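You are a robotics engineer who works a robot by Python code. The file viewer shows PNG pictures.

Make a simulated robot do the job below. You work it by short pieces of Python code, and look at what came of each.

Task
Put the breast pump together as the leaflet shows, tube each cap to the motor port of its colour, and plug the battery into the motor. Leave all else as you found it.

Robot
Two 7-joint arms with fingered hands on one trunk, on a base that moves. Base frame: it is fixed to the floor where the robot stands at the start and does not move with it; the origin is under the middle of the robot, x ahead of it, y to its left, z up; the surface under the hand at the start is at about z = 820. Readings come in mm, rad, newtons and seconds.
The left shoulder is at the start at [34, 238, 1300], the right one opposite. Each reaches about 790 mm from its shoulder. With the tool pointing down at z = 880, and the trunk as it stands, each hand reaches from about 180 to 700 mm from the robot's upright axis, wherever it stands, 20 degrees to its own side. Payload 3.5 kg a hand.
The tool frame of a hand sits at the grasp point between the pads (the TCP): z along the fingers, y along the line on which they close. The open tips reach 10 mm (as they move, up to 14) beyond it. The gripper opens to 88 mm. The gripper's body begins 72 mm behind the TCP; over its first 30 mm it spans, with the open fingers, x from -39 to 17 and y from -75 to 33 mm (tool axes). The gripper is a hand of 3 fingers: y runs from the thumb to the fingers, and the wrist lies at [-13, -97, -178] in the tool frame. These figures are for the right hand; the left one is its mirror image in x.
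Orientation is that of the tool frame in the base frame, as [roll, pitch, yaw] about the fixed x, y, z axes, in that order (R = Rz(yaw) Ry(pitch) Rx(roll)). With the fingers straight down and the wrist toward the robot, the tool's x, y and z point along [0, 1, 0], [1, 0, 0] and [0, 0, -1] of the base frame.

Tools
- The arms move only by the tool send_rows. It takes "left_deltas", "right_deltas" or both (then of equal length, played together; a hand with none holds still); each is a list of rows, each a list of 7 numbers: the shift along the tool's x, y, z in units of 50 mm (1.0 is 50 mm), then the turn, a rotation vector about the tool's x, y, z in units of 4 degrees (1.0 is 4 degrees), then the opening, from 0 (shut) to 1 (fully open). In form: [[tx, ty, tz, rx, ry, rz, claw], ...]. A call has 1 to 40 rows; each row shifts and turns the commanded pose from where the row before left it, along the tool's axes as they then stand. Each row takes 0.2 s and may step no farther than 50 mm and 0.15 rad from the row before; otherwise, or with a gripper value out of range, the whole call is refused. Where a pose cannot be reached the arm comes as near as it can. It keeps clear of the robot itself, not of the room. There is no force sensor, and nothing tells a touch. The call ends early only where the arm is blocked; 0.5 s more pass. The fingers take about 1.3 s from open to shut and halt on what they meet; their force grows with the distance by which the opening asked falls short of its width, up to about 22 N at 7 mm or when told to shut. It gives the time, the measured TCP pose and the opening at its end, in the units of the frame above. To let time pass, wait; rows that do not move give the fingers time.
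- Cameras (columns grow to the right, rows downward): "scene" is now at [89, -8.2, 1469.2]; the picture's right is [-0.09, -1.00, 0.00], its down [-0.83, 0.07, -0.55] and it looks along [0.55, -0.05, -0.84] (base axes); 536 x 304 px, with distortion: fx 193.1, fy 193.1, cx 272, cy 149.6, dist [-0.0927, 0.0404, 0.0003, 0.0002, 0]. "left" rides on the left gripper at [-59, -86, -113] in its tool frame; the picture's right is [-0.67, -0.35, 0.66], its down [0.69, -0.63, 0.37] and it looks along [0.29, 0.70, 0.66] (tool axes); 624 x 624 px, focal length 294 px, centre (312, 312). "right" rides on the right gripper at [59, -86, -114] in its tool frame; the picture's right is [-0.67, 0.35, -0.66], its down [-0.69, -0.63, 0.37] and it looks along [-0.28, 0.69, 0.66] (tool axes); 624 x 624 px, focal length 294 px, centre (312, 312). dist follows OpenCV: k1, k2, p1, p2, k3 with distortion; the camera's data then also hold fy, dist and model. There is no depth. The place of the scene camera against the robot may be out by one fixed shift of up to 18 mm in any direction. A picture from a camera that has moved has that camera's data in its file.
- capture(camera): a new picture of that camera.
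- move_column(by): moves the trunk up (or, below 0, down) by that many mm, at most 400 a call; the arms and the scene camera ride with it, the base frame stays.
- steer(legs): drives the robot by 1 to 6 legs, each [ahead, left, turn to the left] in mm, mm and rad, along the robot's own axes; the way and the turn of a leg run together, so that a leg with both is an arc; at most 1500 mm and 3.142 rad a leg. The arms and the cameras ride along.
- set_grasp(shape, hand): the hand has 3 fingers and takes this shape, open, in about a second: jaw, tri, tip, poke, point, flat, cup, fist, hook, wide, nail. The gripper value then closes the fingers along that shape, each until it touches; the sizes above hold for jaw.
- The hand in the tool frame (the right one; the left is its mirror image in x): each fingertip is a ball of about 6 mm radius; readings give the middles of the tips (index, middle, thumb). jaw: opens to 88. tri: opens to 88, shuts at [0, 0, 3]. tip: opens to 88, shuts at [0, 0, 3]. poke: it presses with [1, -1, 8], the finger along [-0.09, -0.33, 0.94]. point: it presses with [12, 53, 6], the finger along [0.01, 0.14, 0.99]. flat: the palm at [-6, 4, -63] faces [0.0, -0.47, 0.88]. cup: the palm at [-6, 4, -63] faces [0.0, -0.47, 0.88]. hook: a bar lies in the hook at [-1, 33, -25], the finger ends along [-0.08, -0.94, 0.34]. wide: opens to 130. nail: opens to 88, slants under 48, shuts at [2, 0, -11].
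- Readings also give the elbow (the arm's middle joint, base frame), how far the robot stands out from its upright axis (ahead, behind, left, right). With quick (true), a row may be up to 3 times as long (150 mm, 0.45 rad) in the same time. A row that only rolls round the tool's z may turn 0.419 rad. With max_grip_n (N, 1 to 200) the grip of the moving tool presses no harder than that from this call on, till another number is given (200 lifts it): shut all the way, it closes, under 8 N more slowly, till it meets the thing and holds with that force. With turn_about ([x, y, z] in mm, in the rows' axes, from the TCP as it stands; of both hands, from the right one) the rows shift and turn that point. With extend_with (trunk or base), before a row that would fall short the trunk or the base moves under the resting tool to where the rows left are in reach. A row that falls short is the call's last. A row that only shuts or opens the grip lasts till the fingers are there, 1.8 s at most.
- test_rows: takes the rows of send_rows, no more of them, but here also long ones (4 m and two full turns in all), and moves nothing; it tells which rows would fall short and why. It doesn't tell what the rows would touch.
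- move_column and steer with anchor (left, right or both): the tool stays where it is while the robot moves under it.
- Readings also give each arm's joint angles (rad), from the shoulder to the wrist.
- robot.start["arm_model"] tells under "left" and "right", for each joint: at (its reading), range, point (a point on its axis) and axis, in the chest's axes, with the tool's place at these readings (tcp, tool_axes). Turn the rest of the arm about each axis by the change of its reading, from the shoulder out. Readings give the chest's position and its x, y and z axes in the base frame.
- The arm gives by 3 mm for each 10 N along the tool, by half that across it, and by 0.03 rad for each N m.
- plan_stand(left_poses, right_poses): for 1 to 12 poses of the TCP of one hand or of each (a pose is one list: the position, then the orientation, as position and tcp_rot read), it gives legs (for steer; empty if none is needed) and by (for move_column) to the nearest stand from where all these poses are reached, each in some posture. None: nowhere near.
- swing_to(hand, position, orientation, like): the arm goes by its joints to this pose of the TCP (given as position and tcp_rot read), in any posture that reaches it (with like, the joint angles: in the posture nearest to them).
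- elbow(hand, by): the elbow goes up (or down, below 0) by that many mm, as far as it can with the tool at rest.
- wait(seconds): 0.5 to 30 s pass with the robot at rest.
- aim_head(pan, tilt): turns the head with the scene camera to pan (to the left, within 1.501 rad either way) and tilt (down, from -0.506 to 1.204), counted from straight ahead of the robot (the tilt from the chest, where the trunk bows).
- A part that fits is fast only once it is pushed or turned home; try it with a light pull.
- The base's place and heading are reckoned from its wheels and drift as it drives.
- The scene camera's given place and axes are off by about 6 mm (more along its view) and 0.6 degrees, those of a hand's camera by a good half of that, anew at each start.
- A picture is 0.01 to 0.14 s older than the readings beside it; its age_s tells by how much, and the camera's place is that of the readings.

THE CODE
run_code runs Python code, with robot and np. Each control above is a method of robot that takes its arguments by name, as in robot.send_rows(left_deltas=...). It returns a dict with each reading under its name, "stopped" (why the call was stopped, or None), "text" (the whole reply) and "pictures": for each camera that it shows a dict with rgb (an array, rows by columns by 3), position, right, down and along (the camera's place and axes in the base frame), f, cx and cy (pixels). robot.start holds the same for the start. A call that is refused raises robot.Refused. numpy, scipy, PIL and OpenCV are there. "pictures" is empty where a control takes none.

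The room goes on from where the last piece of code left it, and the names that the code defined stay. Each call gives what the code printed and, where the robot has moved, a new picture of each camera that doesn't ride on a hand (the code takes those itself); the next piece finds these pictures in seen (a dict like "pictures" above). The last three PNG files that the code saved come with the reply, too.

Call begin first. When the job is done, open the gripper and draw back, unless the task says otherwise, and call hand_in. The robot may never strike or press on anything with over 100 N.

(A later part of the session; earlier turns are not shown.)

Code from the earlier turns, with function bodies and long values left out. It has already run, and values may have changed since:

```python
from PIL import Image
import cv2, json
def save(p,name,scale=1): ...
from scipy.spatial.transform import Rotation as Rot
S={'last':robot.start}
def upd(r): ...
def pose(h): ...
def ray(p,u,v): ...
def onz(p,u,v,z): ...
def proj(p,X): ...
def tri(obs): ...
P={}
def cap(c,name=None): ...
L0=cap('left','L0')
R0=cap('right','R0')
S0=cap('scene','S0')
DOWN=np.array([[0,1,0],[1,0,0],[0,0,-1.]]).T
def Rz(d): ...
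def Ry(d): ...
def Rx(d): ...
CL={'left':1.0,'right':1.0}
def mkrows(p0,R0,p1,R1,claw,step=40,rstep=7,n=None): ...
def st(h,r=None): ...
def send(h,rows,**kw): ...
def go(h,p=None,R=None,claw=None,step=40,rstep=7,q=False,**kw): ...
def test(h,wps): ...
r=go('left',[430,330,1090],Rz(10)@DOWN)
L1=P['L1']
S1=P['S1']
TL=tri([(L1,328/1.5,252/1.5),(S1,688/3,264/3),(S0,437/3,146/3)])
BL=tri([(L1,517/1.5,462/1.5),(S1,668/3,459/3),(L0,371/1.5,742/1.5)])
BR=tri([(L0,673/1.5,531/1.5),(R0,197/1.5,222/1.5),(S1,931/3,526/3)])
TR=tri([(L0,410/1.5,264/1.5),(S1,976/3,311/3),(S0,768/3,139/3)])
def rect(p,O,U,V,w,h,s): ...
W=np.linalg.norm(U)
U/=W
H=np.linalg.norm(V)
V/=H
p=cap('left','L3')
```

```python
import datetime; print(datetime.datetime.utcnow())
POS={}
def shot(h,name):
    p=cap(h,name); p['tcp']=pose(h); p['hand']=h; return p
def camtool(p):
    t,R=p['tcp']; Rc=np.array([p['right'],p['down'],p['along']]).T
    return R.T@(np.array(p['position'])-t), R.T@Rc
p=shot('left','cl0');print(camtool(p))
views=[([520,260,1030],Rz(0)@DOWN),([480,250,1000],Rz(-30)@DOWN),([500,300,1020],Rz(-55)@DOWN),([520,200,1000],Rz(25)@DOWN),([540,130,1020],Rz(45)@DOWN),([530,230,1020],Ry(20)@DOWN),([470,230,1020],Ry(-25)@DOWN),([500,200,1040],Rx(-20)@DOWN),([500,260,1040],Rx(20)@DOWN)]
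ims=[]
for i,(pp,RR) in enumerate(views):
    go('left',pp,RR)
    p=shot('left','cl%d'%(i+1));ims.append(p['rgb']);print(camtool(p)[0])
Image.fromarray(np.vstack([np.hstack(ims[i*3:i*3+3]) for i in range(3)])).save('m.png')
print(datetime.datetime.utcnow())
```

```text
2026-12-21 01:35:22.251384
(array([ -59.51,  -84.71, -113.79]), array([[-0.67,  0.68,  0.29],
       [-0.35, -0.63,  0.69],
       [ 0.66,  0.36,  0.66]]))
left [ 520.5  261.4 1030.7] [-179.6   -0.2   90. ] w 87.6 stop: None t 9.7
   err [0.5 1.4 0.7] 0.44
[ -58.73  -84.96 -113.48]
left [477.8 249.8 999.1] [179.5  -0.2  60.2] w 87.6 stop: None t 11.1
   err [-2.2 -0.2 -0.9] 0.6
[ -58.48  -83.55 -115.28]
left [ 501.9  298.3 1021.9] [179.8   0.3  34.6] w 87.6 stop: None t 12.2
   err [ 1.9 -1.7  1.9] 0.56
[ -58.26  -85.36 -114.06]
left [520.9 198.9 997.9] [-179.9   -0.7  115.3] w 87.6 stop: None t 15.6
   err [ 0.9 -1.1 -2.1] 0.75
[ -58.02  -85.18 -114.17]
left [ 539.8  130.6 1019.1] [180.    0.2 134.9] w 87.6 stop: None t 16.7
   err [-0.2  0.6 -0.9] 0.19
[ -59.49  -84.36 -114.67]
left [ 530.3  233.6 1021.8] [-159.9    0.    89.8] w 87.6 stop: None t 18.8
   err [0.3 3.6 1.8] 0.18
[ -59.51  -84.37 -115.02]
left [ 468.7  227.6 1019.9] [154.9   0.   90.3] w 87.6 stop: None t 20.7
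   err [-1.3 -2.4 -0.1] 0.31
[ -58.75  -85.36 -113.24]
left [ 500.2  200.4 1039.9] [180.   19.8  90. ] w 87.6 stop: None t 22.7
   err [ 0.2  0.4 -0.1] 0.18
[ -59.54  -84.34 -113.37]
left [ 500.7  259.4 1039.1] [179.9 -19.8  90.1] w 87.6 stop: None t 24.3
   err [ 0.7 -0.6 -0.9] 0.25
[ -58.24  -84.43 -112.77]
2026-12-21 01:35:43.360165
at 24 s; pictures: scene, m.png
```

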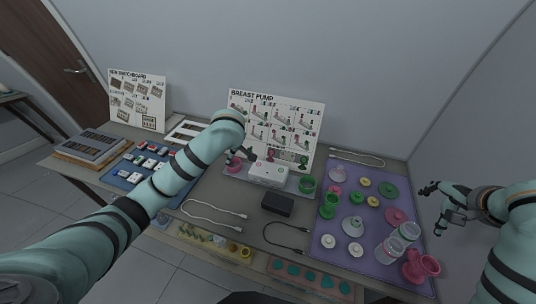

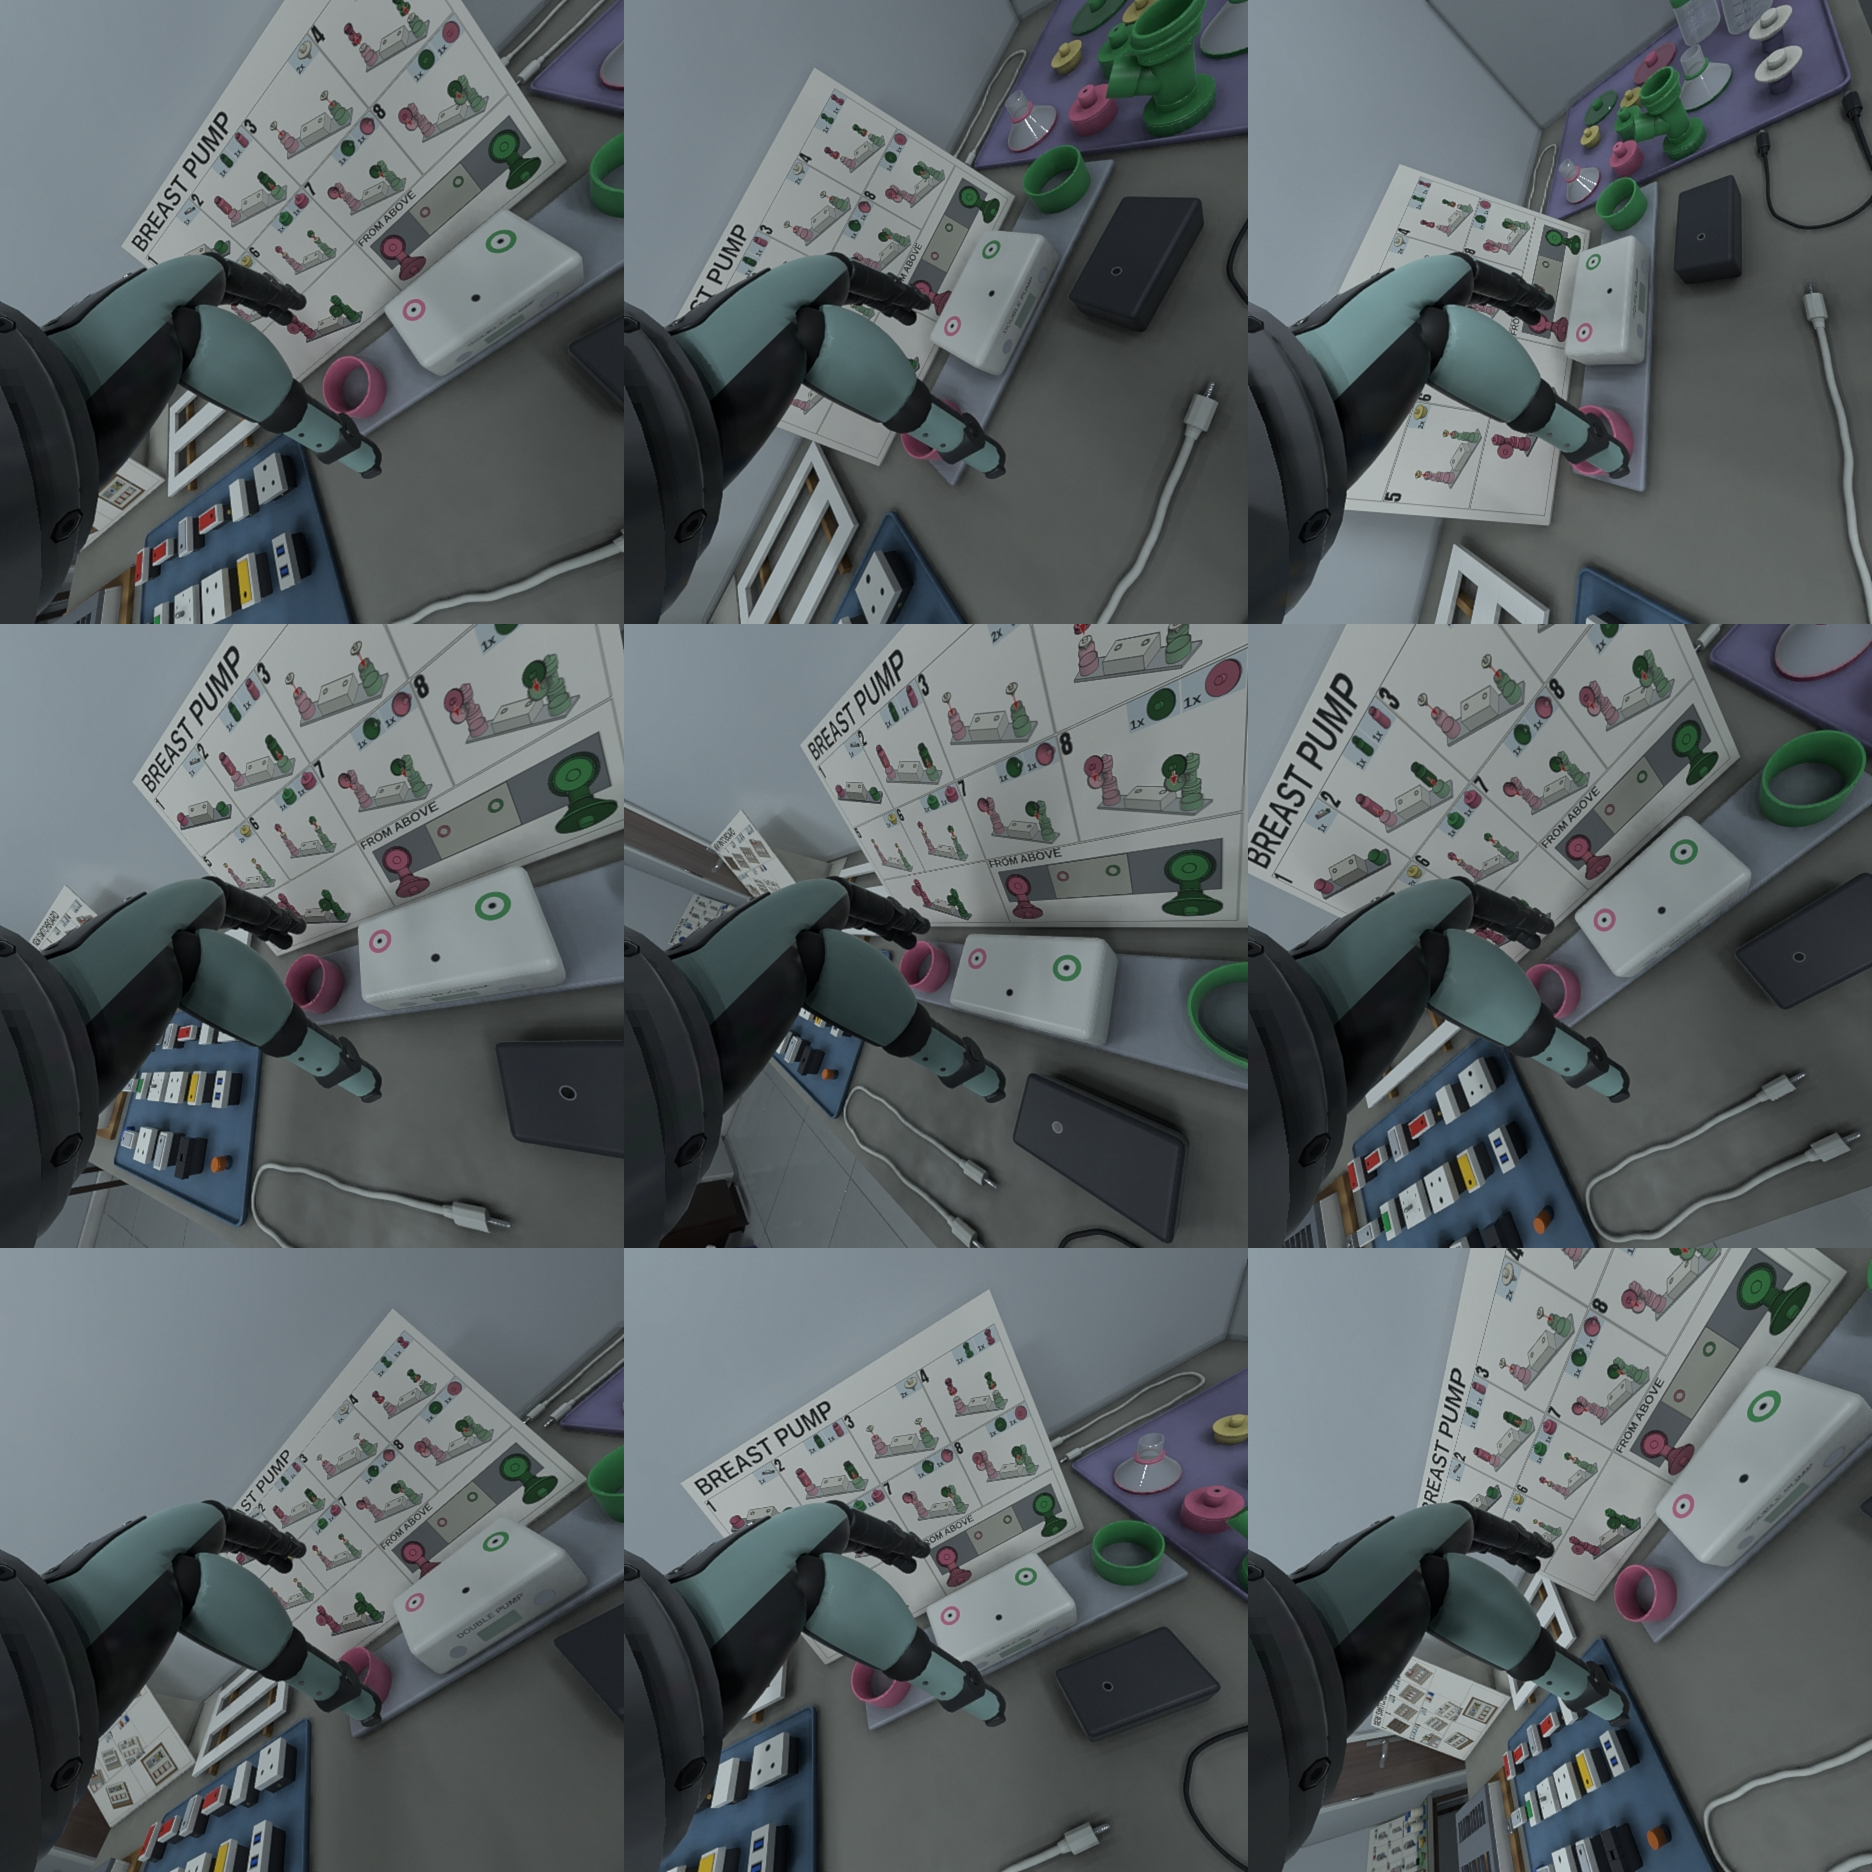

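```python
from scipy.optimize import least_squares
def dot(p,X,rad=7):
    q=proj(p,X)[0]
    if not(8<q[0]<616 and 8<q[1]<616): return None
    g=cv2.GaussianBlur(p['rgb'].astype(np.float32).max(2),(0,0),0.8)
    x0,y0=int(round(q[0])),int(round(q[1]))
    w=g[y0-rad:y0+rad+1,x0-rad:x0+rad+1]
    if w.shape!=(2*rad+1,2*rad+1): return None
    j,i=np.unravel_index(np.argmin(w),w.shape);x0+=i-rad;y0+=j-rad
    r=6;w=g[y0-r:y0+r+1,x0-r:x0+r+1]
    bg=np.percentile(w,75);m=np.clip(bg-w-0.35*(bg-w.min()),0,None)
    if bg-w.min()<35: return None
    n,lab=cv2.connectedComponents((m>0).astype(np.uint8));m=m*(lab==lab[r,r])
    yy,xx=np.mgrid[-r:r+1,-r:r+1]
    return np.array([x0+(m*xx).sum()/m.sum(),y0+(m*yy).sum()/m.sum()])
G=tri([(P['cl1'],501,241),(P['cl4'],492,281),(P['cl5'],443,343)])[0]
K_=tri([(P['cl1'],414,309),(P['cl4'],380,317),(P['cl5'],353,335)])[0]
W_=tri([(P['cl1'],476,298),(P['cl4'],435,333),(P['cl5'],386,368)])[0]
print(G,K_,W_)
names=['cl%d'%i for i in range(10)]+['L0','L1']
obs=[]
for n in names:
    for k,X in enumerate([G,K_,W_]):
        d=dot(P[n],X)
        if d is not None: obs.append((n,k,d)); 
def corr(p,c):
    Rc=np.array([p['right'],p['down'],p['along']]).T
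    u,s,vt=np.linalg.svd(Rc);Rc=u@vt
    R2=Rc@Rot.from_rotvec(c[3:6]).as_matrix()
    q=dict(p);q['position']=np.array(p['position'])+Rc@c[:3];q['right'],q['down'],q['along']=R2.T
    return q
def res(x):
    return np.concatenate([proj(corr(P[n],x[:6]),x[6+3*k:9+3*k])[0]-d for n,k,d in obs])
x0=np.r_[np.zeros(6),G,K_,W_]
print(np.std(res(x0)))
s=least_squares(res,x0,x_scale=np.r_[1,1,1,.003,.003,.003,np.ones(9)])
print(s.x[:3],np.degrees(s.x[3:6]),s.x[6:].reshape(-1,3),np.std(s.fun))
for o,r in zip(obs,s.fun.reshape(-1,2)):print(o[0],o[1],r)
print(np.sqrt(np.diag(np.linalg.inv(s.jac.T@s.jac)))*np.std(s.fun))
```

```text
[595.51 123.18 885.68] [600.83 216.6  888.09] [569.3  172.7  886.25]
1.6074693178715345
[ 2.6   3.86 -2.29] [ 0.47  0.08 -0.16] [[591.98 120.91 886.18]
 [601.53 215.24 882.99]
 [567.99 169.97 882.79]] 1.2615856275327078
cl0 0 [-0.24  2.84]
cl0 1 [-0.74  1.03]
cl0 2 [-0.57  1.2 ]
cl1 0 [ 1.02 -0.29]
cl1 1 [ 0.62 -0.17]
cl1 2 [ 0.83 -0.24]
cl2 0 [-0.53 -0.18]
cl2 1 [-0.46 -0.18]
cl2 2 [-0.34  0.15]
cl3 0 [0.49 0.4 ]
cl3 1 [0.33 0.98]
cl3 2 [0.52 1.32]
cl4 0 [-0.6  -0.54]
cl4 1 [ 0.88 -1.19]
cl4 2 [ 0.86 -1.45]
cl5 0 [-1.92  1.53]
cl5 1 [0.84 0.5 ]
cl5 2 [0.74 0.39]
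cl6 0 [1.   0.68]
cl6 1 [ 0.49 -0.5 ]
cl6 2 [ 0.47 -0.38]
cl7 0 [-2.66 -0.61]
cl7 1 [-0.82 -0.16]
cl7 2 [-1.07 -0.28]
cl8 0 [-0.56  0.97]
cl8 1 [-0.45  0.55]
cl8 2 [-0.56  0.69]
cl9 0 [-0.18 -0.77]
cl9 1 [ 0.4  -0.76]
cl9 2 [ 0.49 -1.05]
L0 0 [ 4.72 -6.41]
L0 1 [-0.87  0.69]
L0 2 [-0.77  0.76]
L1 0 [-0.34  0.13]
L1 1 [-0.19  0.27]
L1 2 [-0.43  0.37]
[1.88 1.69 1.16 0.   0.01 0.   0.78 0.86 1.38 0.82 0.79 1.45 0.73 0.8  1.36]
at 24 s; pictures: none, as the robot has not moved
```

```python
go('left',[400,380,1100],DOWN)
views=[([480,-60,1080],DOWN),([520,40,1040],DOWN),([480,40,1030],Rz(30)@DOWN),([500,0,1040],Rz(55)@DOWN),([520,100,1020],Rz(-20)@DOWN),([520,130,1020],Rz(10)@DOWN),([520,70,1030],Ry(18)@DOWN),([470,70,1030],Ry(-25)@DOWN),([500,100,1040],Rx(20)@DOWN)]
ims=[]
for i,(pp,RR) in enumerate(views):
    r=go('right',pp,RR)
    p=shot('right','cr%d'%(i));ims.append(p['rgb']);print(camtool(p)[0],r['right_elbow'])
    if r['stopped']:break
while len(ims)<9: ims.append(ims[0]*0)
Image.fromarray(np.vstack([np.hstack(ims[i*3:i*3+3]) for i in range(3)])).save('m.png')
```

```text
left [ 399.4  383.4 1098.5] [-180.     0.1   90. ] w 87.6 stop: None t 25.8
   err [-0.6  3.4 -1.5] 0.06
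right [ 477.6  -58.5 1082.4] [179.7   0.1  89.9] w 87.4 stop: None t 28.4
   err [-2.4  1.5  2.4] 0.29
[  56.44  -83.88 -113.84] [245.8, -259.5, 1086.7]
right [ 519.7   39.7 1040.5] [-179.9   -0.1   89.8] w 87.6 stop: None t 29.7
   err [-0.3 -0.3  0.5] 0.25
[  58.09  -85.06 -112.96] [291.9, -221.6, 1144.9]
right [ 480.3   38.  1028.4] [179.9   0.5 120. ] w 87.6 stop: None t 31.2
   err [ 0.3 -2.  -1.6] 0.47
[  57.8   -84.97 -113.5 ] [285.3, -278.4, 1132.2]
right [ 501.8   -0.5 1041.7] [179.8  -0.3 144.8] w 87.6 stop: None t 32.4
   err [ 1.8 -0.5  1.7] 0.43
[  58.82  -86.54 -112.16] [288.8, -313.9, 1156.8]
right [ 517.9  100.3 1019. ] [-179.7    0.2   70.2] w 87.6 stop: None t 35.2
   err [-2.1  0.3 -1. ] 0.37
[  58.77  -85.16 -112.59] [289.8, -133.1, 1173.3]
right [ 520.3  129.8 1018.9] [180.    0.3 100.2] w 87.6 stop: None t 36.6
   err [ 0.3 -0.2 -1.1] 0.4
[  59.06  -85.6  -112.11] [305.7, -158.8, 1188.9]
right [ 519.8   73.  1027.5] [-162.3   -0.3   90.1] w 87.6 stop: None t 37.6
   err [-0.2  3.  -2.5] 0.43
[  58.03  -84.78 -114.05] [316.1, -179.6, 1203.2]
right [ 470.5   69.3 1032.7] [155.3   0.1  89.7] w 87.6 stop: None t 39.3
   err [ 0.5 -0.7  2.7] 0.44
[  57.06  -87.44 -113.36] [289.6, -232.1, 1141.9]
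right [ 500.    99.5 1039.9] [-179.7  -20.3   90. ] w 87.6 stop: None t 40.7
   err [ 0.  -0.5 -0.1] 0.43
[  57.4   -85.82 -114.41] [306.4, -246.7, 1168.7]
at 41 s; pictures: scene, m.png
```

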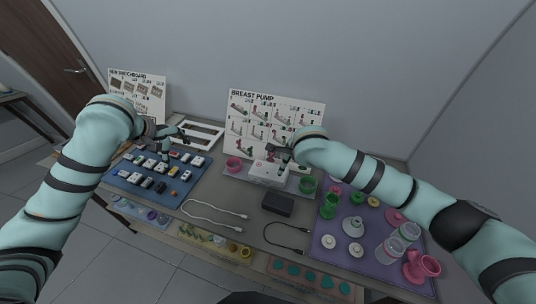

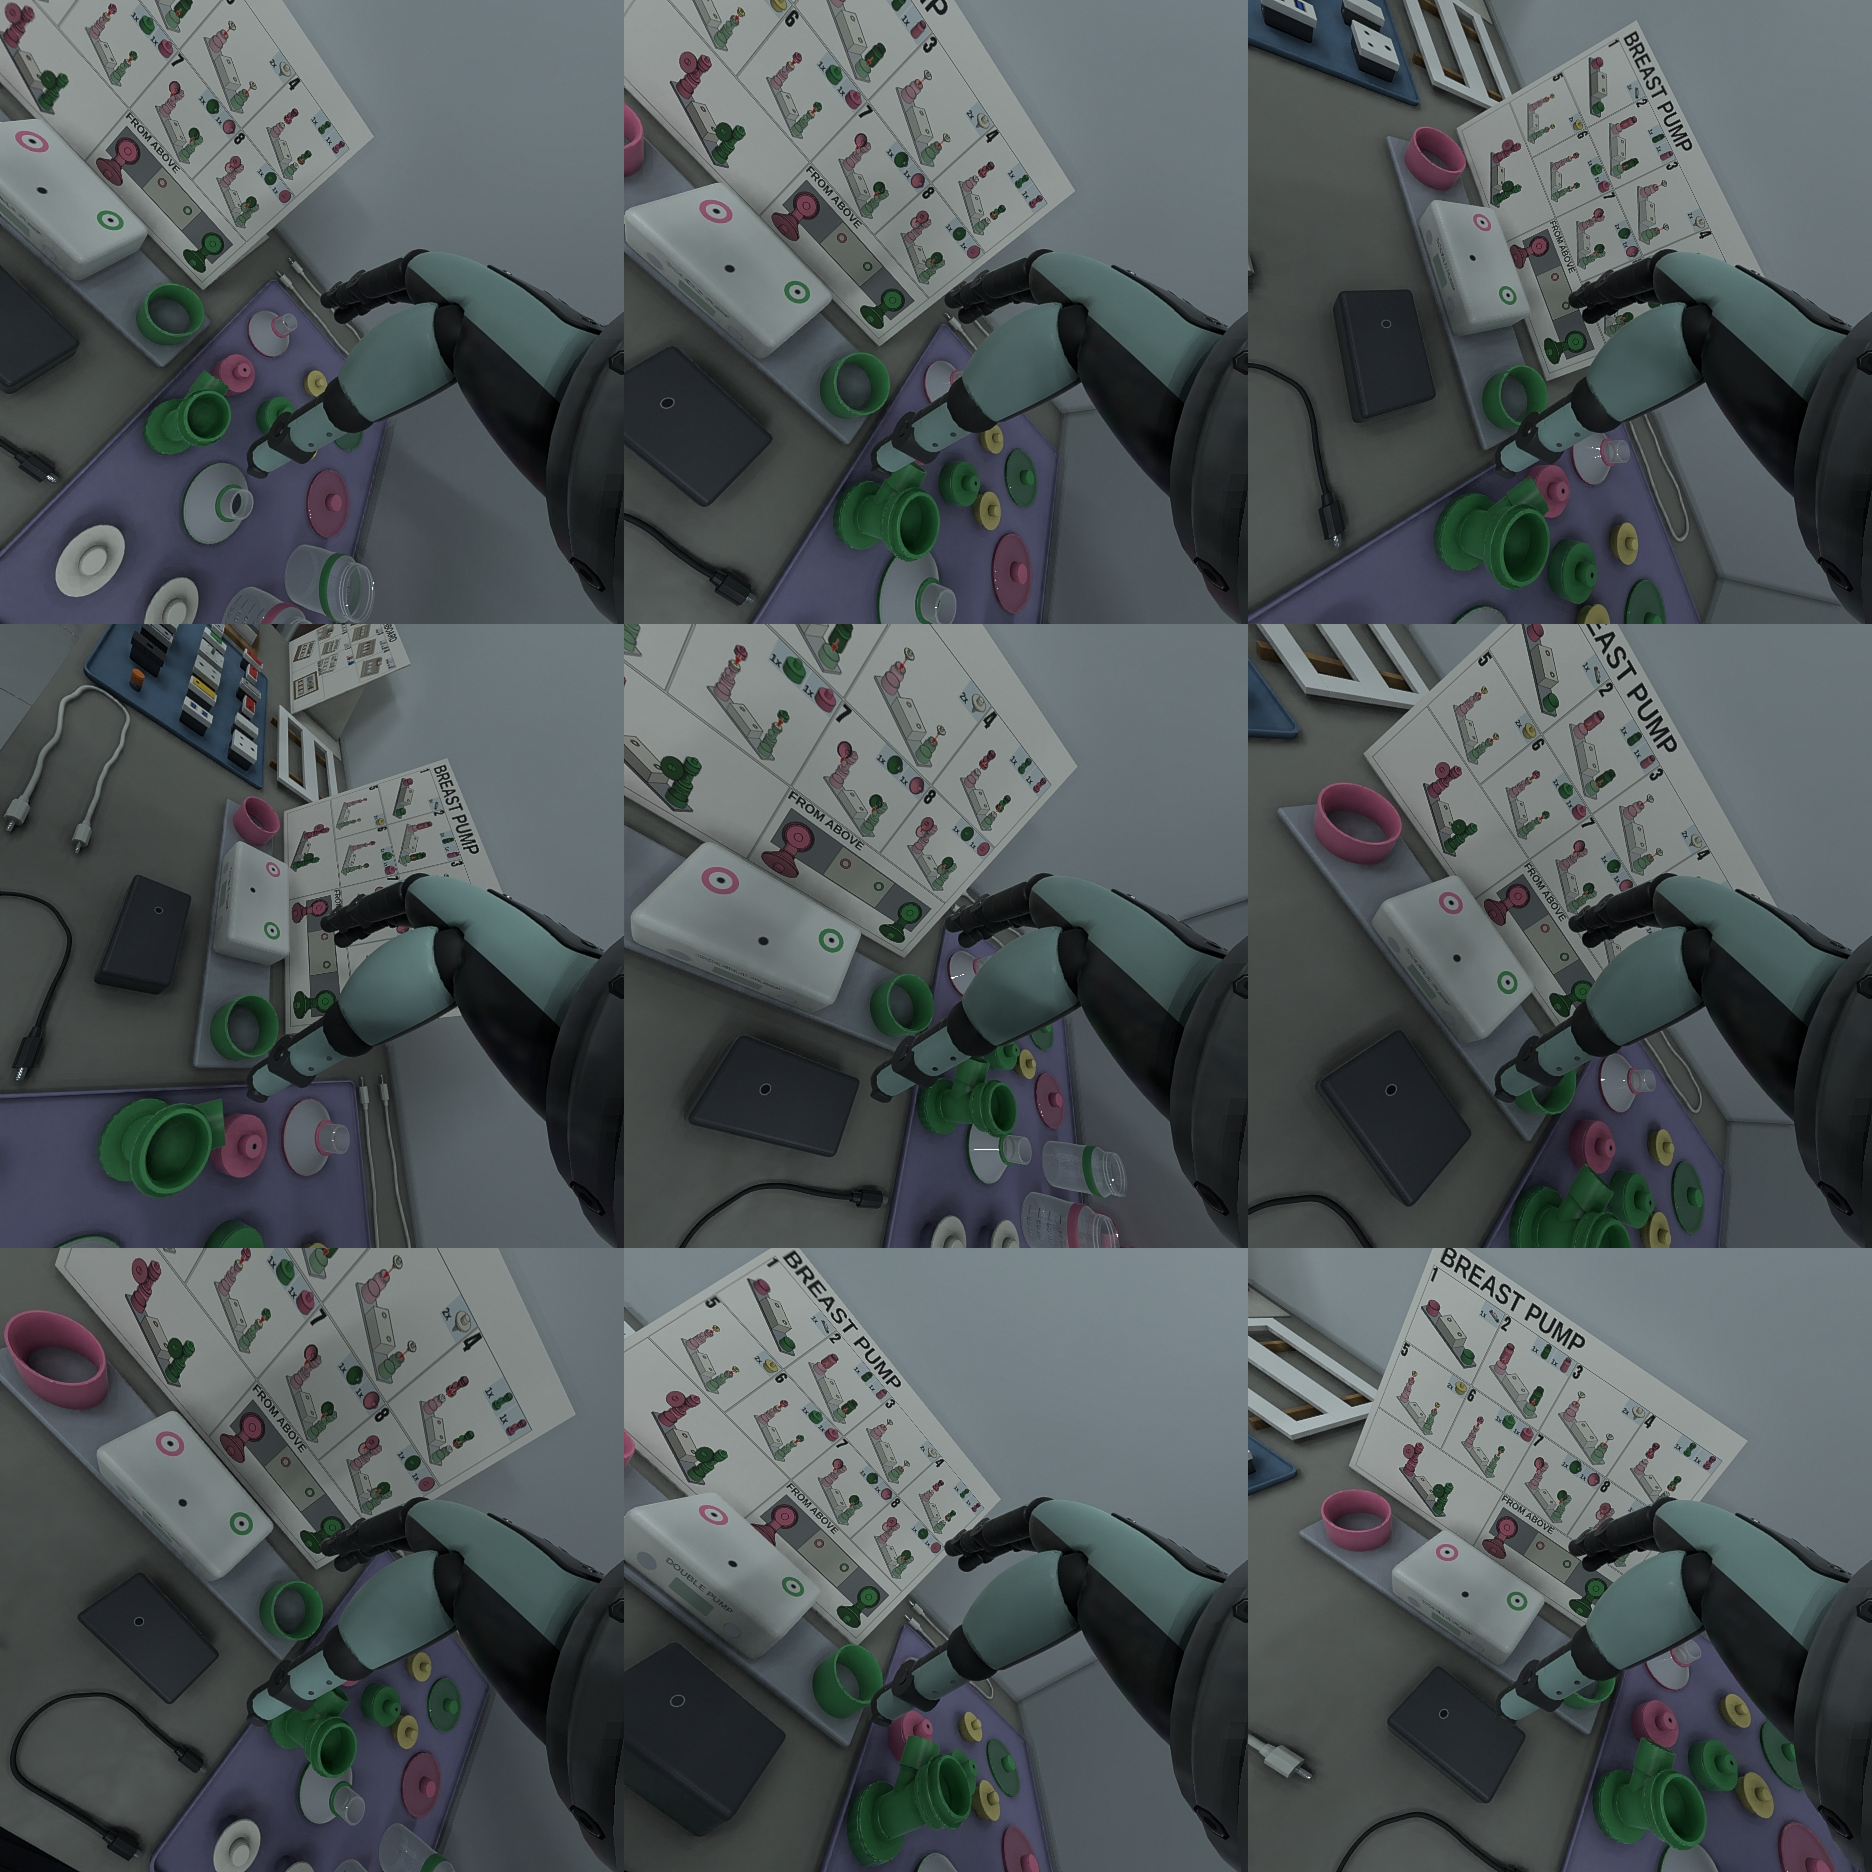

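```python
def T(*a): return tri([(P[a[i]],a[i+1],a[i+2]) for i in range(0,len(a),3)])
TR=T('cl2',190,68,'cl3',152,164,'cl7',393,61,'cl8',366,42,'cr0',374,136,'cr1',451,190,'cr4',453,142,'cr6',575,166)
TL=T('cl1',121,245,'cl4',133,159,'cl5',176,121,'cl8',57,235,'cr2',390,21,'cr3',448,135)
BL=T('cl2',255,465,'cl3',301,525,'cr2',209,128,'cr5',116,130,'cr8',101,218)
BR=T('cl1',566,161,'cl6',491,132,'cl8',460,281,'cr0',203,290,'cr1',256,346,'cr4',283,334)
for a in (TL,TR,BL,BR):print(a)
U=(TR[0]-TL[0]+BR[0]-BL[0]);W=np.linalg.norm(U)/2;U/=2*W
V=(BL[0]-TL[0]+BR[0]-TR[0]);V-=U*(U@V);H=np.linalg.norm(V)/2;V/=2*H
O=(TL[0]+TR[0]+BL[0]+BR[0])/4-U*W/2-V*H/2
print(O,U,V,W,H)
names=['cl%d'%i for i in range(10)]+['cr%d'%i for i in range(9)]
for n in ['L0','L1','L2','L3']: P[n]['hand']='left'
P['R0']['hand']='right'
names+=['L0','L1','L2','L3']
# hand masks
HM={}
for h in ['left','right']:
    A=np.stack([P[n]['rgb'].astype(np.float32).mean(2) for n in names if P[n]['hand']==h])
    m=np.zeros((624,624),np.uint8)
    poly=np.array([[0,290],[60,305],[140,255],[220,245],[312,295],[312,330],[290,360],[385,440],[388,485],[320,470],[170,395],[110,480],[60,624],[0,624]])
    if h=='right': poly=np.c_[628-poly[:,0],poly[:,1]]
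    cv2.fillPoly(m,[poly.astype(np.int32)],1); HM[h]=cv2.dilate(m,np.ones((13,13),np.uint8))
sift=cv2.SIFT_create(contrastThreshold=0.02)
RS=2.0
feat={}
for n in names:
    p=P[n];im=rect(p,O,U,V,W,H,RS)
    q=dict(p);q['rgb']=np.repeat((255*(1-HM[p['hand']]))[:,:,None],3,2).astype(np.uint8)
    mk=cv2.erode((rect(q,O,U,V,W,H,RS)[:,:,0]>250).astype(np.uint8),np.ones((15,15),np.uint8))
    g=cv2.cvtColor(im,cv2.COLOR_RGB2GRAY);g=np.clip(g*(200/np.percentile(g[mk>0],80)),0,255).astype(np.uint8)
    k,d=sift.detectAndCompute(g,mk)
    feat[n]=(np.array([a.pt for a in k]),d,g,mk)
print({n:len(feat[n][0]) for n in names})
```

```text
(array([ 822.58,  407.84, 1088.26]), array([0.56, 4.25, 0.83, 1.22, 4.58, 1.91]))
(array([ 800.89,   -6.94, 1086.91]), array([1.96, 1.66, 1.98, 2.54, 2.93, 0.64, 2.7 , 2.09]))
(array([676.78, 418.4 , 833.41]), array([2.09, 1.08, 1.82, 0.85, 1.62]))
(array([653.25,   3.76, 825.54]), array([2.9 , 2.82, 2.69, 1.23, 0.53, 6.7 ]))
[ 823.03  407.69 1089.89] [-0.05 -1.   -0.01] [-0.49  0.04 -0.87] 415.35450798110674 297.0891481781949
{'cl0': 1898, 'cl1': 2679, 'cl2': 1871, 'cl3': 1017, 'cl4': 2849, 'cl5': 2820, 'cl6': 2280, 'cl7': 2228, 'cl8': 2600, 'cl9': 2882, 'cr0': 3694, 'cr1': 4087, 'cr2': 4287, 'cr3': 1582, 'cr4': 3543, 'cr5': 4162, 'cr6': 3189, 'cr7': 5539, 'cr8': 5586, 'L0': 782, 'L1': 2965, 'L2': 2777, 'L3': 1918}
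at 41 s; pictures: none, as the robot has not moved
```

```python
bf=cv2.BFMatcher()
def homo(a,b):
    ms=bf.knnMatch(feat[a][1],feat[b][1],k=2)
    A=[];B=[]
    for m,n_ in ms:
        if m.distance<0.8*n_.distance and np.linalg.norm(feat[a][0][m.queryIdx]-feat[b][0][m.trainIdx])<50:
            A.append(feat[a][0][m.queryIdx]);B.append(feat[b][0][m.trainIdx])
    Hh,inl=cv2.findHomography(np.array(A),np.array(B),cv2.RANSAC,1.5)
    return Hh,inl.sum()
HH={}
hh,ww=feat['cr8'][2].shape
stack=[]
for n in names:
    HH[n],k=homo(n,'cr8') if n!='cr8' else (np.eye(3),999)
    g=cv2.warpPerspective(feat[n][2],HH[n],(ww,hh)).astype(np.float32);m=cv2.warpPerspective(feat[n][3],HH[n],(ww,hh),flags=cv2.INTER_NEAREST)
    g[m==0]=np.nan
    if k>60: stack.append(g)
    print(n,k,end='; ')
REF=np.nan_to_num(np.nanmedian(np.stack(stack),0),nan=200).astype(np.float32)
Image.fromarray(REF.astype(np.uint8)).save('ref.png')
```

```text
cl0 195; cl1 408; cl2 183; cl3 57; cl4 413; cl5 372; cl6 428; cl7 225; cl8 308; cl9 416; cr0 354; cr1 430; cr2 425; cr3 128; cr4 305; cr5 518; cr6 318; cr7 537; cr8 999; L0 28; L1 360; L2 485; L3 200; code10:20: RuntimeWarning: All-NaN slice encountered
  REF=np.nan_to_num(np.nanmedian(np.stack(stack),0),nan=200).astype(np.float32)
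at 41 s; pictures: ref.png
```

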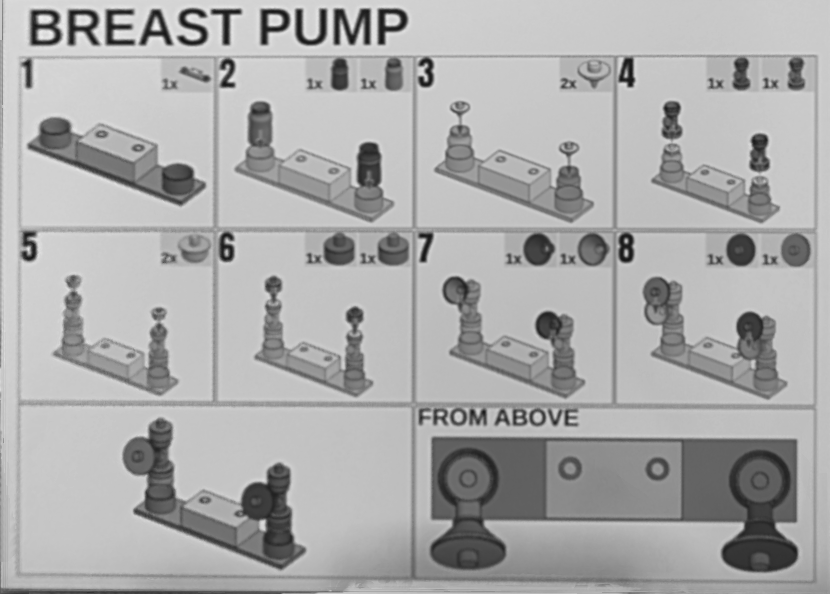

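```python
mk=np.zeros(REF.shape,np.uint8);mk[20:565,24:806]=1
FP=cv2.goodFeaturesToTrack(REF,160,0.03,22,mask=mk,blockSize=13)[:,0].astype(int)
def match_patches(g,m,R_=14,Sr=4,thr=0.8):
    out={}
    for k,(x,y) in enumerate(FP):
        a=R_+Sr
        if x-a<0 or y-a<0 or x+a>=ww or y+a>=hh: continue
        if m[y-R_:y+R_+1,x-R_:x+R_+1].min()==0: continue
        c=cv2.matchTemplate(g[y-a:y+a+1,x-a:x+a+1],REF[y-R_:y+R_+1,x-R_:x+R_+1],cv2.TM_CCOEFF_NORMED)
        j,i=np.unravel_index(np.argmax(c),c.shape)
        if c[j,i]<thr or not(0<i<2*Sr and 0<j<2*Sr): continue
        dx=(c[j,i-1]-c[j,i+1])/(2*(c[j,i-1]-2*c[j,i]+c[j,i+1]));dy=(c[j-1,i]-c[j+1,i])/(2*(c[j-1,i]-2*c[j,i]+c[j+1,i]))
        out[k]=(x+i-Sr+dx,y+j-Sr+dy)
    return out
def dot(p,X,rad=6):
    q=proj(p,X)[0]
    if not(14<q[0]<610 and 14<q[1]<610): return None
    if HM[p['hand']][int(q[1]),int(q[0])]: return None
    g=cv2.GaussianBlur(p['rgb'].astype(np.float32).max(2),(0,0),0.6)
    x0,y0=int(round(q[0])),int(round(q[1]))
    w=g[y0-rad:y0+rad+1,x0-rad:x0+rad+1]
    j,i=np.unravel_index(np.argmin(w),w.shape);x0+=i-rad;y0+=j-rad
    r=7;w=g[y0-r:y0+r+1,x0-r:x0+r+1]
    bg=np.percentile(w,85)
    if bg-w.min()<60: return None
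    m=np.clip(bg-w-0.45*(bg-w.min()),0,None)
    n,lab=cv2.connectedComponents((m>0).astype(np.uint8),connectivity=4);m=m*(lab==lab[r,r])
    if m[0].any() or m[-1].any() or m[:,0].any() or m[:,-1].any(): return None
    yy,xx=np.mgrid[-r:r+1,-r:r+1]
    return np.array([x0+(m*xx).sum()/m.sum(),y0+(m*yy).sum()/m.sum()])
OB=[]
use=[n for n in names if n!='L0']
for vi,n in enumerate(use):
    g=cv2.warpPerspective(feat[n][2],HH[n],(ww,hh),flags=cv2.INTER_CUBIC).astype(np.float32);m=cv2.warpPerspective(feat[n][3],HH[n],(ww,hh),flags=cv2.INTER_NEAREST)
    o=match_patches(g,m)
    for k,xy in o.items():
        a=cv2.perspectiveTransform(np.array([[xy]]),np.linalg.inv(HH[n]))[0,0]/RS
        OB.append((vi,k,*proj(P[n],O+a[0]*U+a[1]*V)[0]))
    for k,X in enumerate([G,K_,W_]):
        d=dot(P[n],X)
        if d is not None: OB.append((vi,len(FP)+k,*d))
OB=np.array(OB);vi_=OB[:,0].astype(int);ki_=OB[:,1].astype(int);print(len(OB))
def camRT(p):
    Rc=np.array([p['right'],p['down'],p['along']]).T;u,s,vt=np.linalg.svd(Rc);return u@vt,np.array(p['position'],float)
RC0=np.stack([camRT(P[n])[0] for n in use]);TC0=np.stack([camRT(P[n])[1] for n in use]);hi=np.array([P[n]['hand']=='right' for n in use]).astype(int)
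NV=len(use)
def leafpts(x):
    Rl=Rot.from_rotvec(x[3:6]).as_matrix();Hh=np.eye(3)+np.array([[x[6],x[7],0],[0,x[8],0],[x[9]/400,x[10]/400,0]])
    a=cv2.perspectiveTransform((FP/RS)[None].astype(float),Hh)[0]
    return O+x[:3]+(a[:,:1]*U+a[:,1:]*V)@Rl.T
def unpack(x):
    he=x[:12].reshape(2,6);Xs=np.vstack([leafpts(x[12:23]),x[23:32].reshape(3,3)]);dv=x[34:].reshape(NV,6)
    c=he[hi]+dv
    Rr=RC0@Rot.from_rotvec(c[:,3:]).as_matrix();Tt=TC0+np.einsum('nij,nj->ni',RC0,c[:,:3])
    return he,Xs,dv,Rr,Tt
SG=np.array([.5,.5,.5,.003,.003,.003])
def res(x):
    he,Xs,dv,Rr,Tt=unpack(x)
    c=np.einsum('nji,nj->ni',Rr[vi_],Xs[ki_]-Tt[vi_])
    f=294.2*(1+x[32:34])[hi[vi_]]
    e=(c[:,:2]/c[:,2:]*f[:,None]+311.5-OB[:,2:])/0.25
    return np.r_[e.ravel(),(dv/SG).ravel(),(he/np.array([3,3,3,.01,.01,.01])).ravel(),x[32:34]/0.005]
x0=np.r_[np.zeros(23),G,K_,W_,0,0,np.zeros(NV*6)]
s=least_squares(res,x0,x_scale='jac',loss='soft_l1',f_scale=2)
he,Xs,dv,Rr,Tt=unpack(s.x)
print('rms px',np.std(s.fun[:2*len(OB)])*.25,'f',s.x[32:34]*100)
print(he[:,:3],np.degrees(he[:,3:]));print(Xs[-3:]);print(np.c_[dv[:,:3],np.degrees(dv[:,3:])])
sd=np.sqrt(np.diag(np.linalg.inv(s.jac.T@s.jac)));print(sd[:12].reshape(2,6)*[1,1,1,57,57,57],sd[23:32])
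```

```text
2353
rms px 0.051709693964052214 f [ 0.01 -0.  ]
[[ 2.77  1.32 -3.05]
 [-4.15  1.19 -1.1 ]] [[-0.09  0.06 -0.01]
 [-0.24  0.05 -0.24]]
[[593.8  119.87 881.39]
 [600.87 215.72 881.35]
 [567.33 170.01 881.38]]
[[-0.39  0.37 -0.51  0.05 -0.08  0.03]
 [ 0.05  0.39 -0.92  0.03  0.03 -0.07]
 [ 0.09 -0.31  0.53  0.    0.01  0.1 ]
 [ 0.51  0.07  0.18 -0.08  0.11  0.  ]
 [ 0.62 -0.39  0.49  0.06  0.03  0.02]
 [ 0.52  0.38  0.54  0.    0.03 -0.03]
 [ 0.58 -0.42  0.39 -0.01 -0.02  0.02]
 [-0.1  -0.03 -0.13  0.   -0.13  0.01]
 [-0.42  0.01  0.29 -0.09 -0.03 -0.03]
 [-0.06 -0.33 -0.67  0.02  0.1  -0.01]
 [-0.83 -0.05 -0.1   0.03 -0.06 -0.06]
 [-0.11  0.14 -0.19  0.04  0.06 -0.01]
 [ 0.01  0.39 -0.22  0.07 -0.06 -0.02]
 [ 0.27  0.14 -0.25 -0.04  0.05  0.06]
 [-0.77 -0.1  -0.16 -0.04 -0.02 -0.03]
 [ 0.44 -0.37  0.05 -0.07 -0.01  0.05]
 [ 0.93  0.34 -0.23  0.05  0.11 -0.08]
 [ 0.47 -0.44  0.62  0.04 -0.03  0.03]
 [-0.61 -0.04  0.63 -0.12 -0.03  0.04]
 [-0.59  0.38 -0.29  0.02  0.01 -0.09]
 [-0.25 -0.44  0.27 -0.09  0.02  0.02]
 [-0.39  0.36 -0.51  0.05 -0.08  0.03]]
[[0.5  0.43 0.61 0.09 0.09 0.09]
 [0.53 0.47 0.69 0.1  0.09 0.09]] [0.48 0.46 0.67 0.49 0.46 0.67 0.47 0.45 0.66]
at 41 s; pictures: none, as the robot has not moved
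```

```python
HE={'left':he[0].copy(),'right':he[1].copy()};LP=Xs[:-3].copy();PG,PK,PW=Xs[-3:].copy();xleaf=s.x[12:23].copy()
# nominal camera in tool frame (avg of readings)
CT={}
for h,pre,n in (('left','cl',10),('right','cr',9)):
    cs=[camtool(P[pre+str(i)]) for i in range(n)]
    CT[h]=(np.mean([c[0] for c in cs],0),Rot.from_matrix(np.stack([c[1] for c in cs])).mean().as_matrix());print(CT[h])
def setcam(p,Rc,t):
    q=dict(p);q['position']=np.array(t);q['right'],q['down'],q['along']=Rc.T;q['cx']=q['cy']=311.5;return q
RAW={}
for i,n in enumerate(use):
    RAW[n]=P[n];P[n]=setcam(P[n],Rr[i],Tt[i])
def fix(p,h):
    Rc,t=camRT(p);c=HE[h]
    q=setcam(p,Rc@Rot.from_rotvec(c[3:]).as_matrix(),t+Rc@c[:3]);q['hand']=h
    Rt=Rc@CT[h][1].T;q['tcpc']=(t-Rt@CT[h][0],Rt);q['tcp']=pose(h)
    return q
def shot(h,name):
    p=cap(h);RAW[name]=p;P[name]=fix(p,h);return P[name]
def mont(ims,nc,name='m.png'):
    ims=list(ims)
    while len(ims)%nc: ims.append(ims[0]*0)
    Image.fromarray(np.vstack([np.hstack(ims[i:i+nc]) for i in range(0,len(ims),nc)])).save(name)
def bright(im,g=1.35): return np.clip(im.astype(np.float32)*g,0,255).astype(np.uint8)
views=[([520,-140,1040],DOWN),([560,-250,1030],DOWN),([430,-280,1060],Ry(15)@DOWN),([400,-200,1050],Ry(20)@Rz(-30)@DOWN),([380,-120,1050],Ry(20)@Rz(-65)@DOWN),([480,-80,1040],Rz(-65)@DOWN)]
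test('right',views)
ims=[]
for i,(pp,RR) in enumerate(views):
    r=go('right',pp,RR)
    p=shot('right','m%d'%(i));ims.append(bright(p['rgb']));print(r['right_elbow'],r['stands out'])
    if r['stopped']:break
mont(ims,3)
```

```text
(array([ -58.85,  -84.66, -113.99]), array([[-0.67,  0.69,  0.29],
       [-0.35, -0.63,  0.69],
       [ 0.66,  0.37,  0.66]]))
(array([  57.94,  -85.47, -113.22]), array([[-0.67, -0.69, -0.29],
       [ 0.35, -0.63,  0.7 ],
       [-0.66,  0.37,  0.66]]))
every row is in reach
right fingertips at the last pose, as now bent (base frame): [[505.0, -123.0, 1039.0], [493.0, -130.0, 1038.0], [459.0, -36.0, 1040.0]]
right [ 510.2  -49.  1042.2] [179.6  -7.4  90.3] w 87.6 stop: stopped in row 6 (right hand): the arm was blocked; the commanded pose is now the measured one t 42.3
   err [-9.8 91.   2.2] 7.47
[291.1, -349.8, 1188.6] [574.0, 230.0, 553.0, 411.0]
at 42 s; pictures: scene, m.png
```

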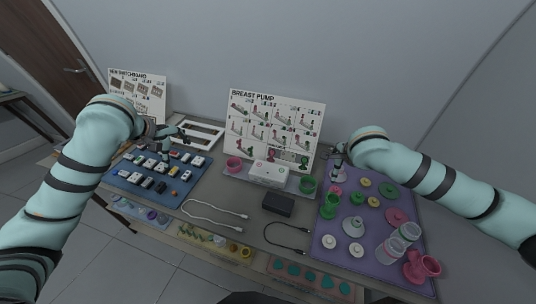

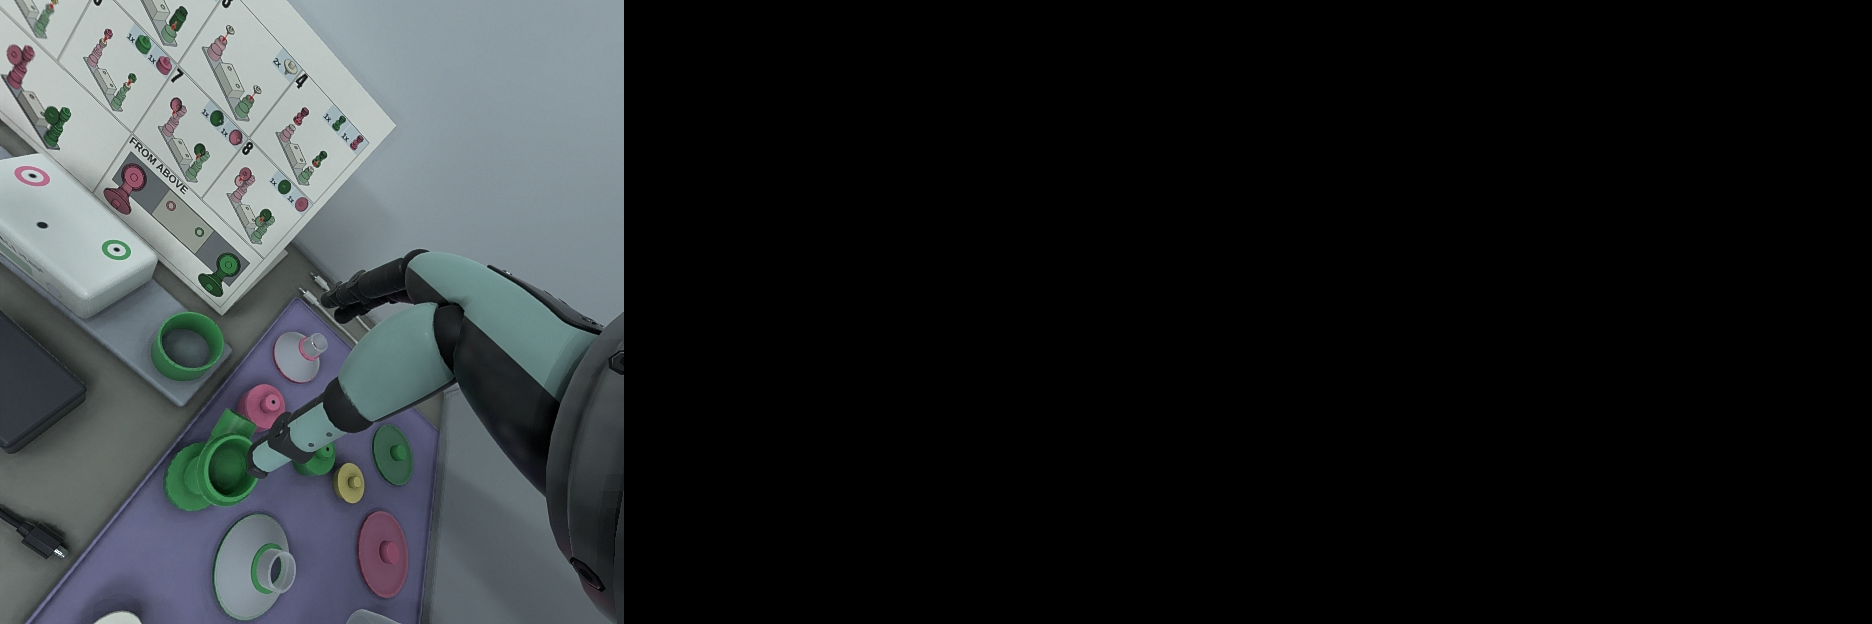

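```python
print(S['last']['text'])
r=go('right',[500,0,1060],DOWN);print(r['right_elbow'],r['stands out'])
r=upd(robot.elbow(hand='right',by=-60));print(r['text'])
upd(robot.aim_head(pan=1.2,tilt=1.1));a=cap('scene')
upd(robot.aim_head(pan=-1.2,tilt=0.9));b=cap('scene')
mont([cv2.resize(bright(x['rgb']),None,fx=2,fy=2) for x in (a,b)],1)
upd(robot.aim_head(pan=0,tilt=0.9));
```

```text
clock: 42.3
left_position: [398.0, 383.9, 1099.2]
left_tcp_rot: [-3.142, 0.003, 1.571]
left_width: 87.6
left_shape: jaw
left_fingertips: [[-5.0, 49.2, 2.1], [8.9, 49.9, 3.5], [0.3, -50.1, 0.4]]
left_joint angles: [0.157, 0.878, 0.253, 2.197, 1.532, -2.025, 1.038]
left_elbow: [81.0, 475.0, 1113.6]
right_position: [510.2, -49.0, 1042.2]
right_tcp_rot: [3.134, -0.13, 1.576]
right_width: 87.6
right_shape: jaw
right_fingertips: [[6.2, 48.7, 2.2], [-8.9, 49.8, 2.6], [0.0, -50.4, 1.0]]
right_joint angles: [1.042, 0.632, -1.007, 1.789, 1.117, -1.653, 1.791]
right_elbow: [291.1, -349.8, 1188.6]
right joints allow a turn about the tool's z of: [0.873, -2.618]
trunk travel left (down, up): [-366.0, 89.0]
robot x, y, heading: [1.9, 0.9, -0.003]
stands out: [574.0, 230.0, 553.0, 411.0]
chest position: [-18.9, 4.8, 1290.8]
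chest axes: [[0.9997, -0.0001, -0.0242], [0.0001, 1.0, -0.0029], [0.0242, 0.0029, 0.9997]]
head pan, tilt: [0.248, 0.752]
stopped in row 6 (right hand): the arm was blocked; the commanded pose is now the measured one
right [ 500.9    0.5 1058.8] [179.8  -0.1  90.5] w 87.6 stop: None t 43.2
   err [ 0.9  0.5 -1.2] 0.52
[313.8, -290.1, 1206.3] [564.0, 230.0, 553.0, 347.0]
clock: 44.2
left_position: [398.6, 381.5, 1098.6]
left_tcp_rot: [-3.142, 0.001, 1.571]
left_width: 87.6
left_shape: jaw
left_fingertips: [[-5.0, 49.2, 2.1], [8.9, 49.9, 3.5], [0.3, -50.1, 0.4]]
left_joint angles: [0.155, 0.878, 0.255, 2.196, 1.534, -2.025, 1.037]
left_elbow: [84.6, 474.1, 1110.1]
right_position: [500.3, -1.3, 1058.9]
right_tcp_rot: [3.14, -0.002, 1.579]
right_width: 87.6
right_shape: jaw
right_fingertips: [[6.2, 48.7, 2.2], [-8.9, 49.8, 2.6], [0.0, -50.4, 1.0]]
right_joint angles: [0.981, 0.309, -0.81, 1.688, 1.086, -2.08, 1.785]
right_elbow: [291.4, -267.4, 1146.3]
trunk travel left (down, up): [-366.0, 89.0]
robot x, y, heading: [1.9, 0.9, -0.003]
stands out: [565.0, 230.0, 551.0, 328.0]
chest position: [-21.7, 2.5, 1290.7]
chest axes: [[0.9997, 0.0, -0.0243], [0.0, 1.0, -0.0012], [0.0243, 0.0012, 0.9997]]
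head pan, tilt: [0.248, 0.752]
at 50 s; pictures: scene, m.png
```

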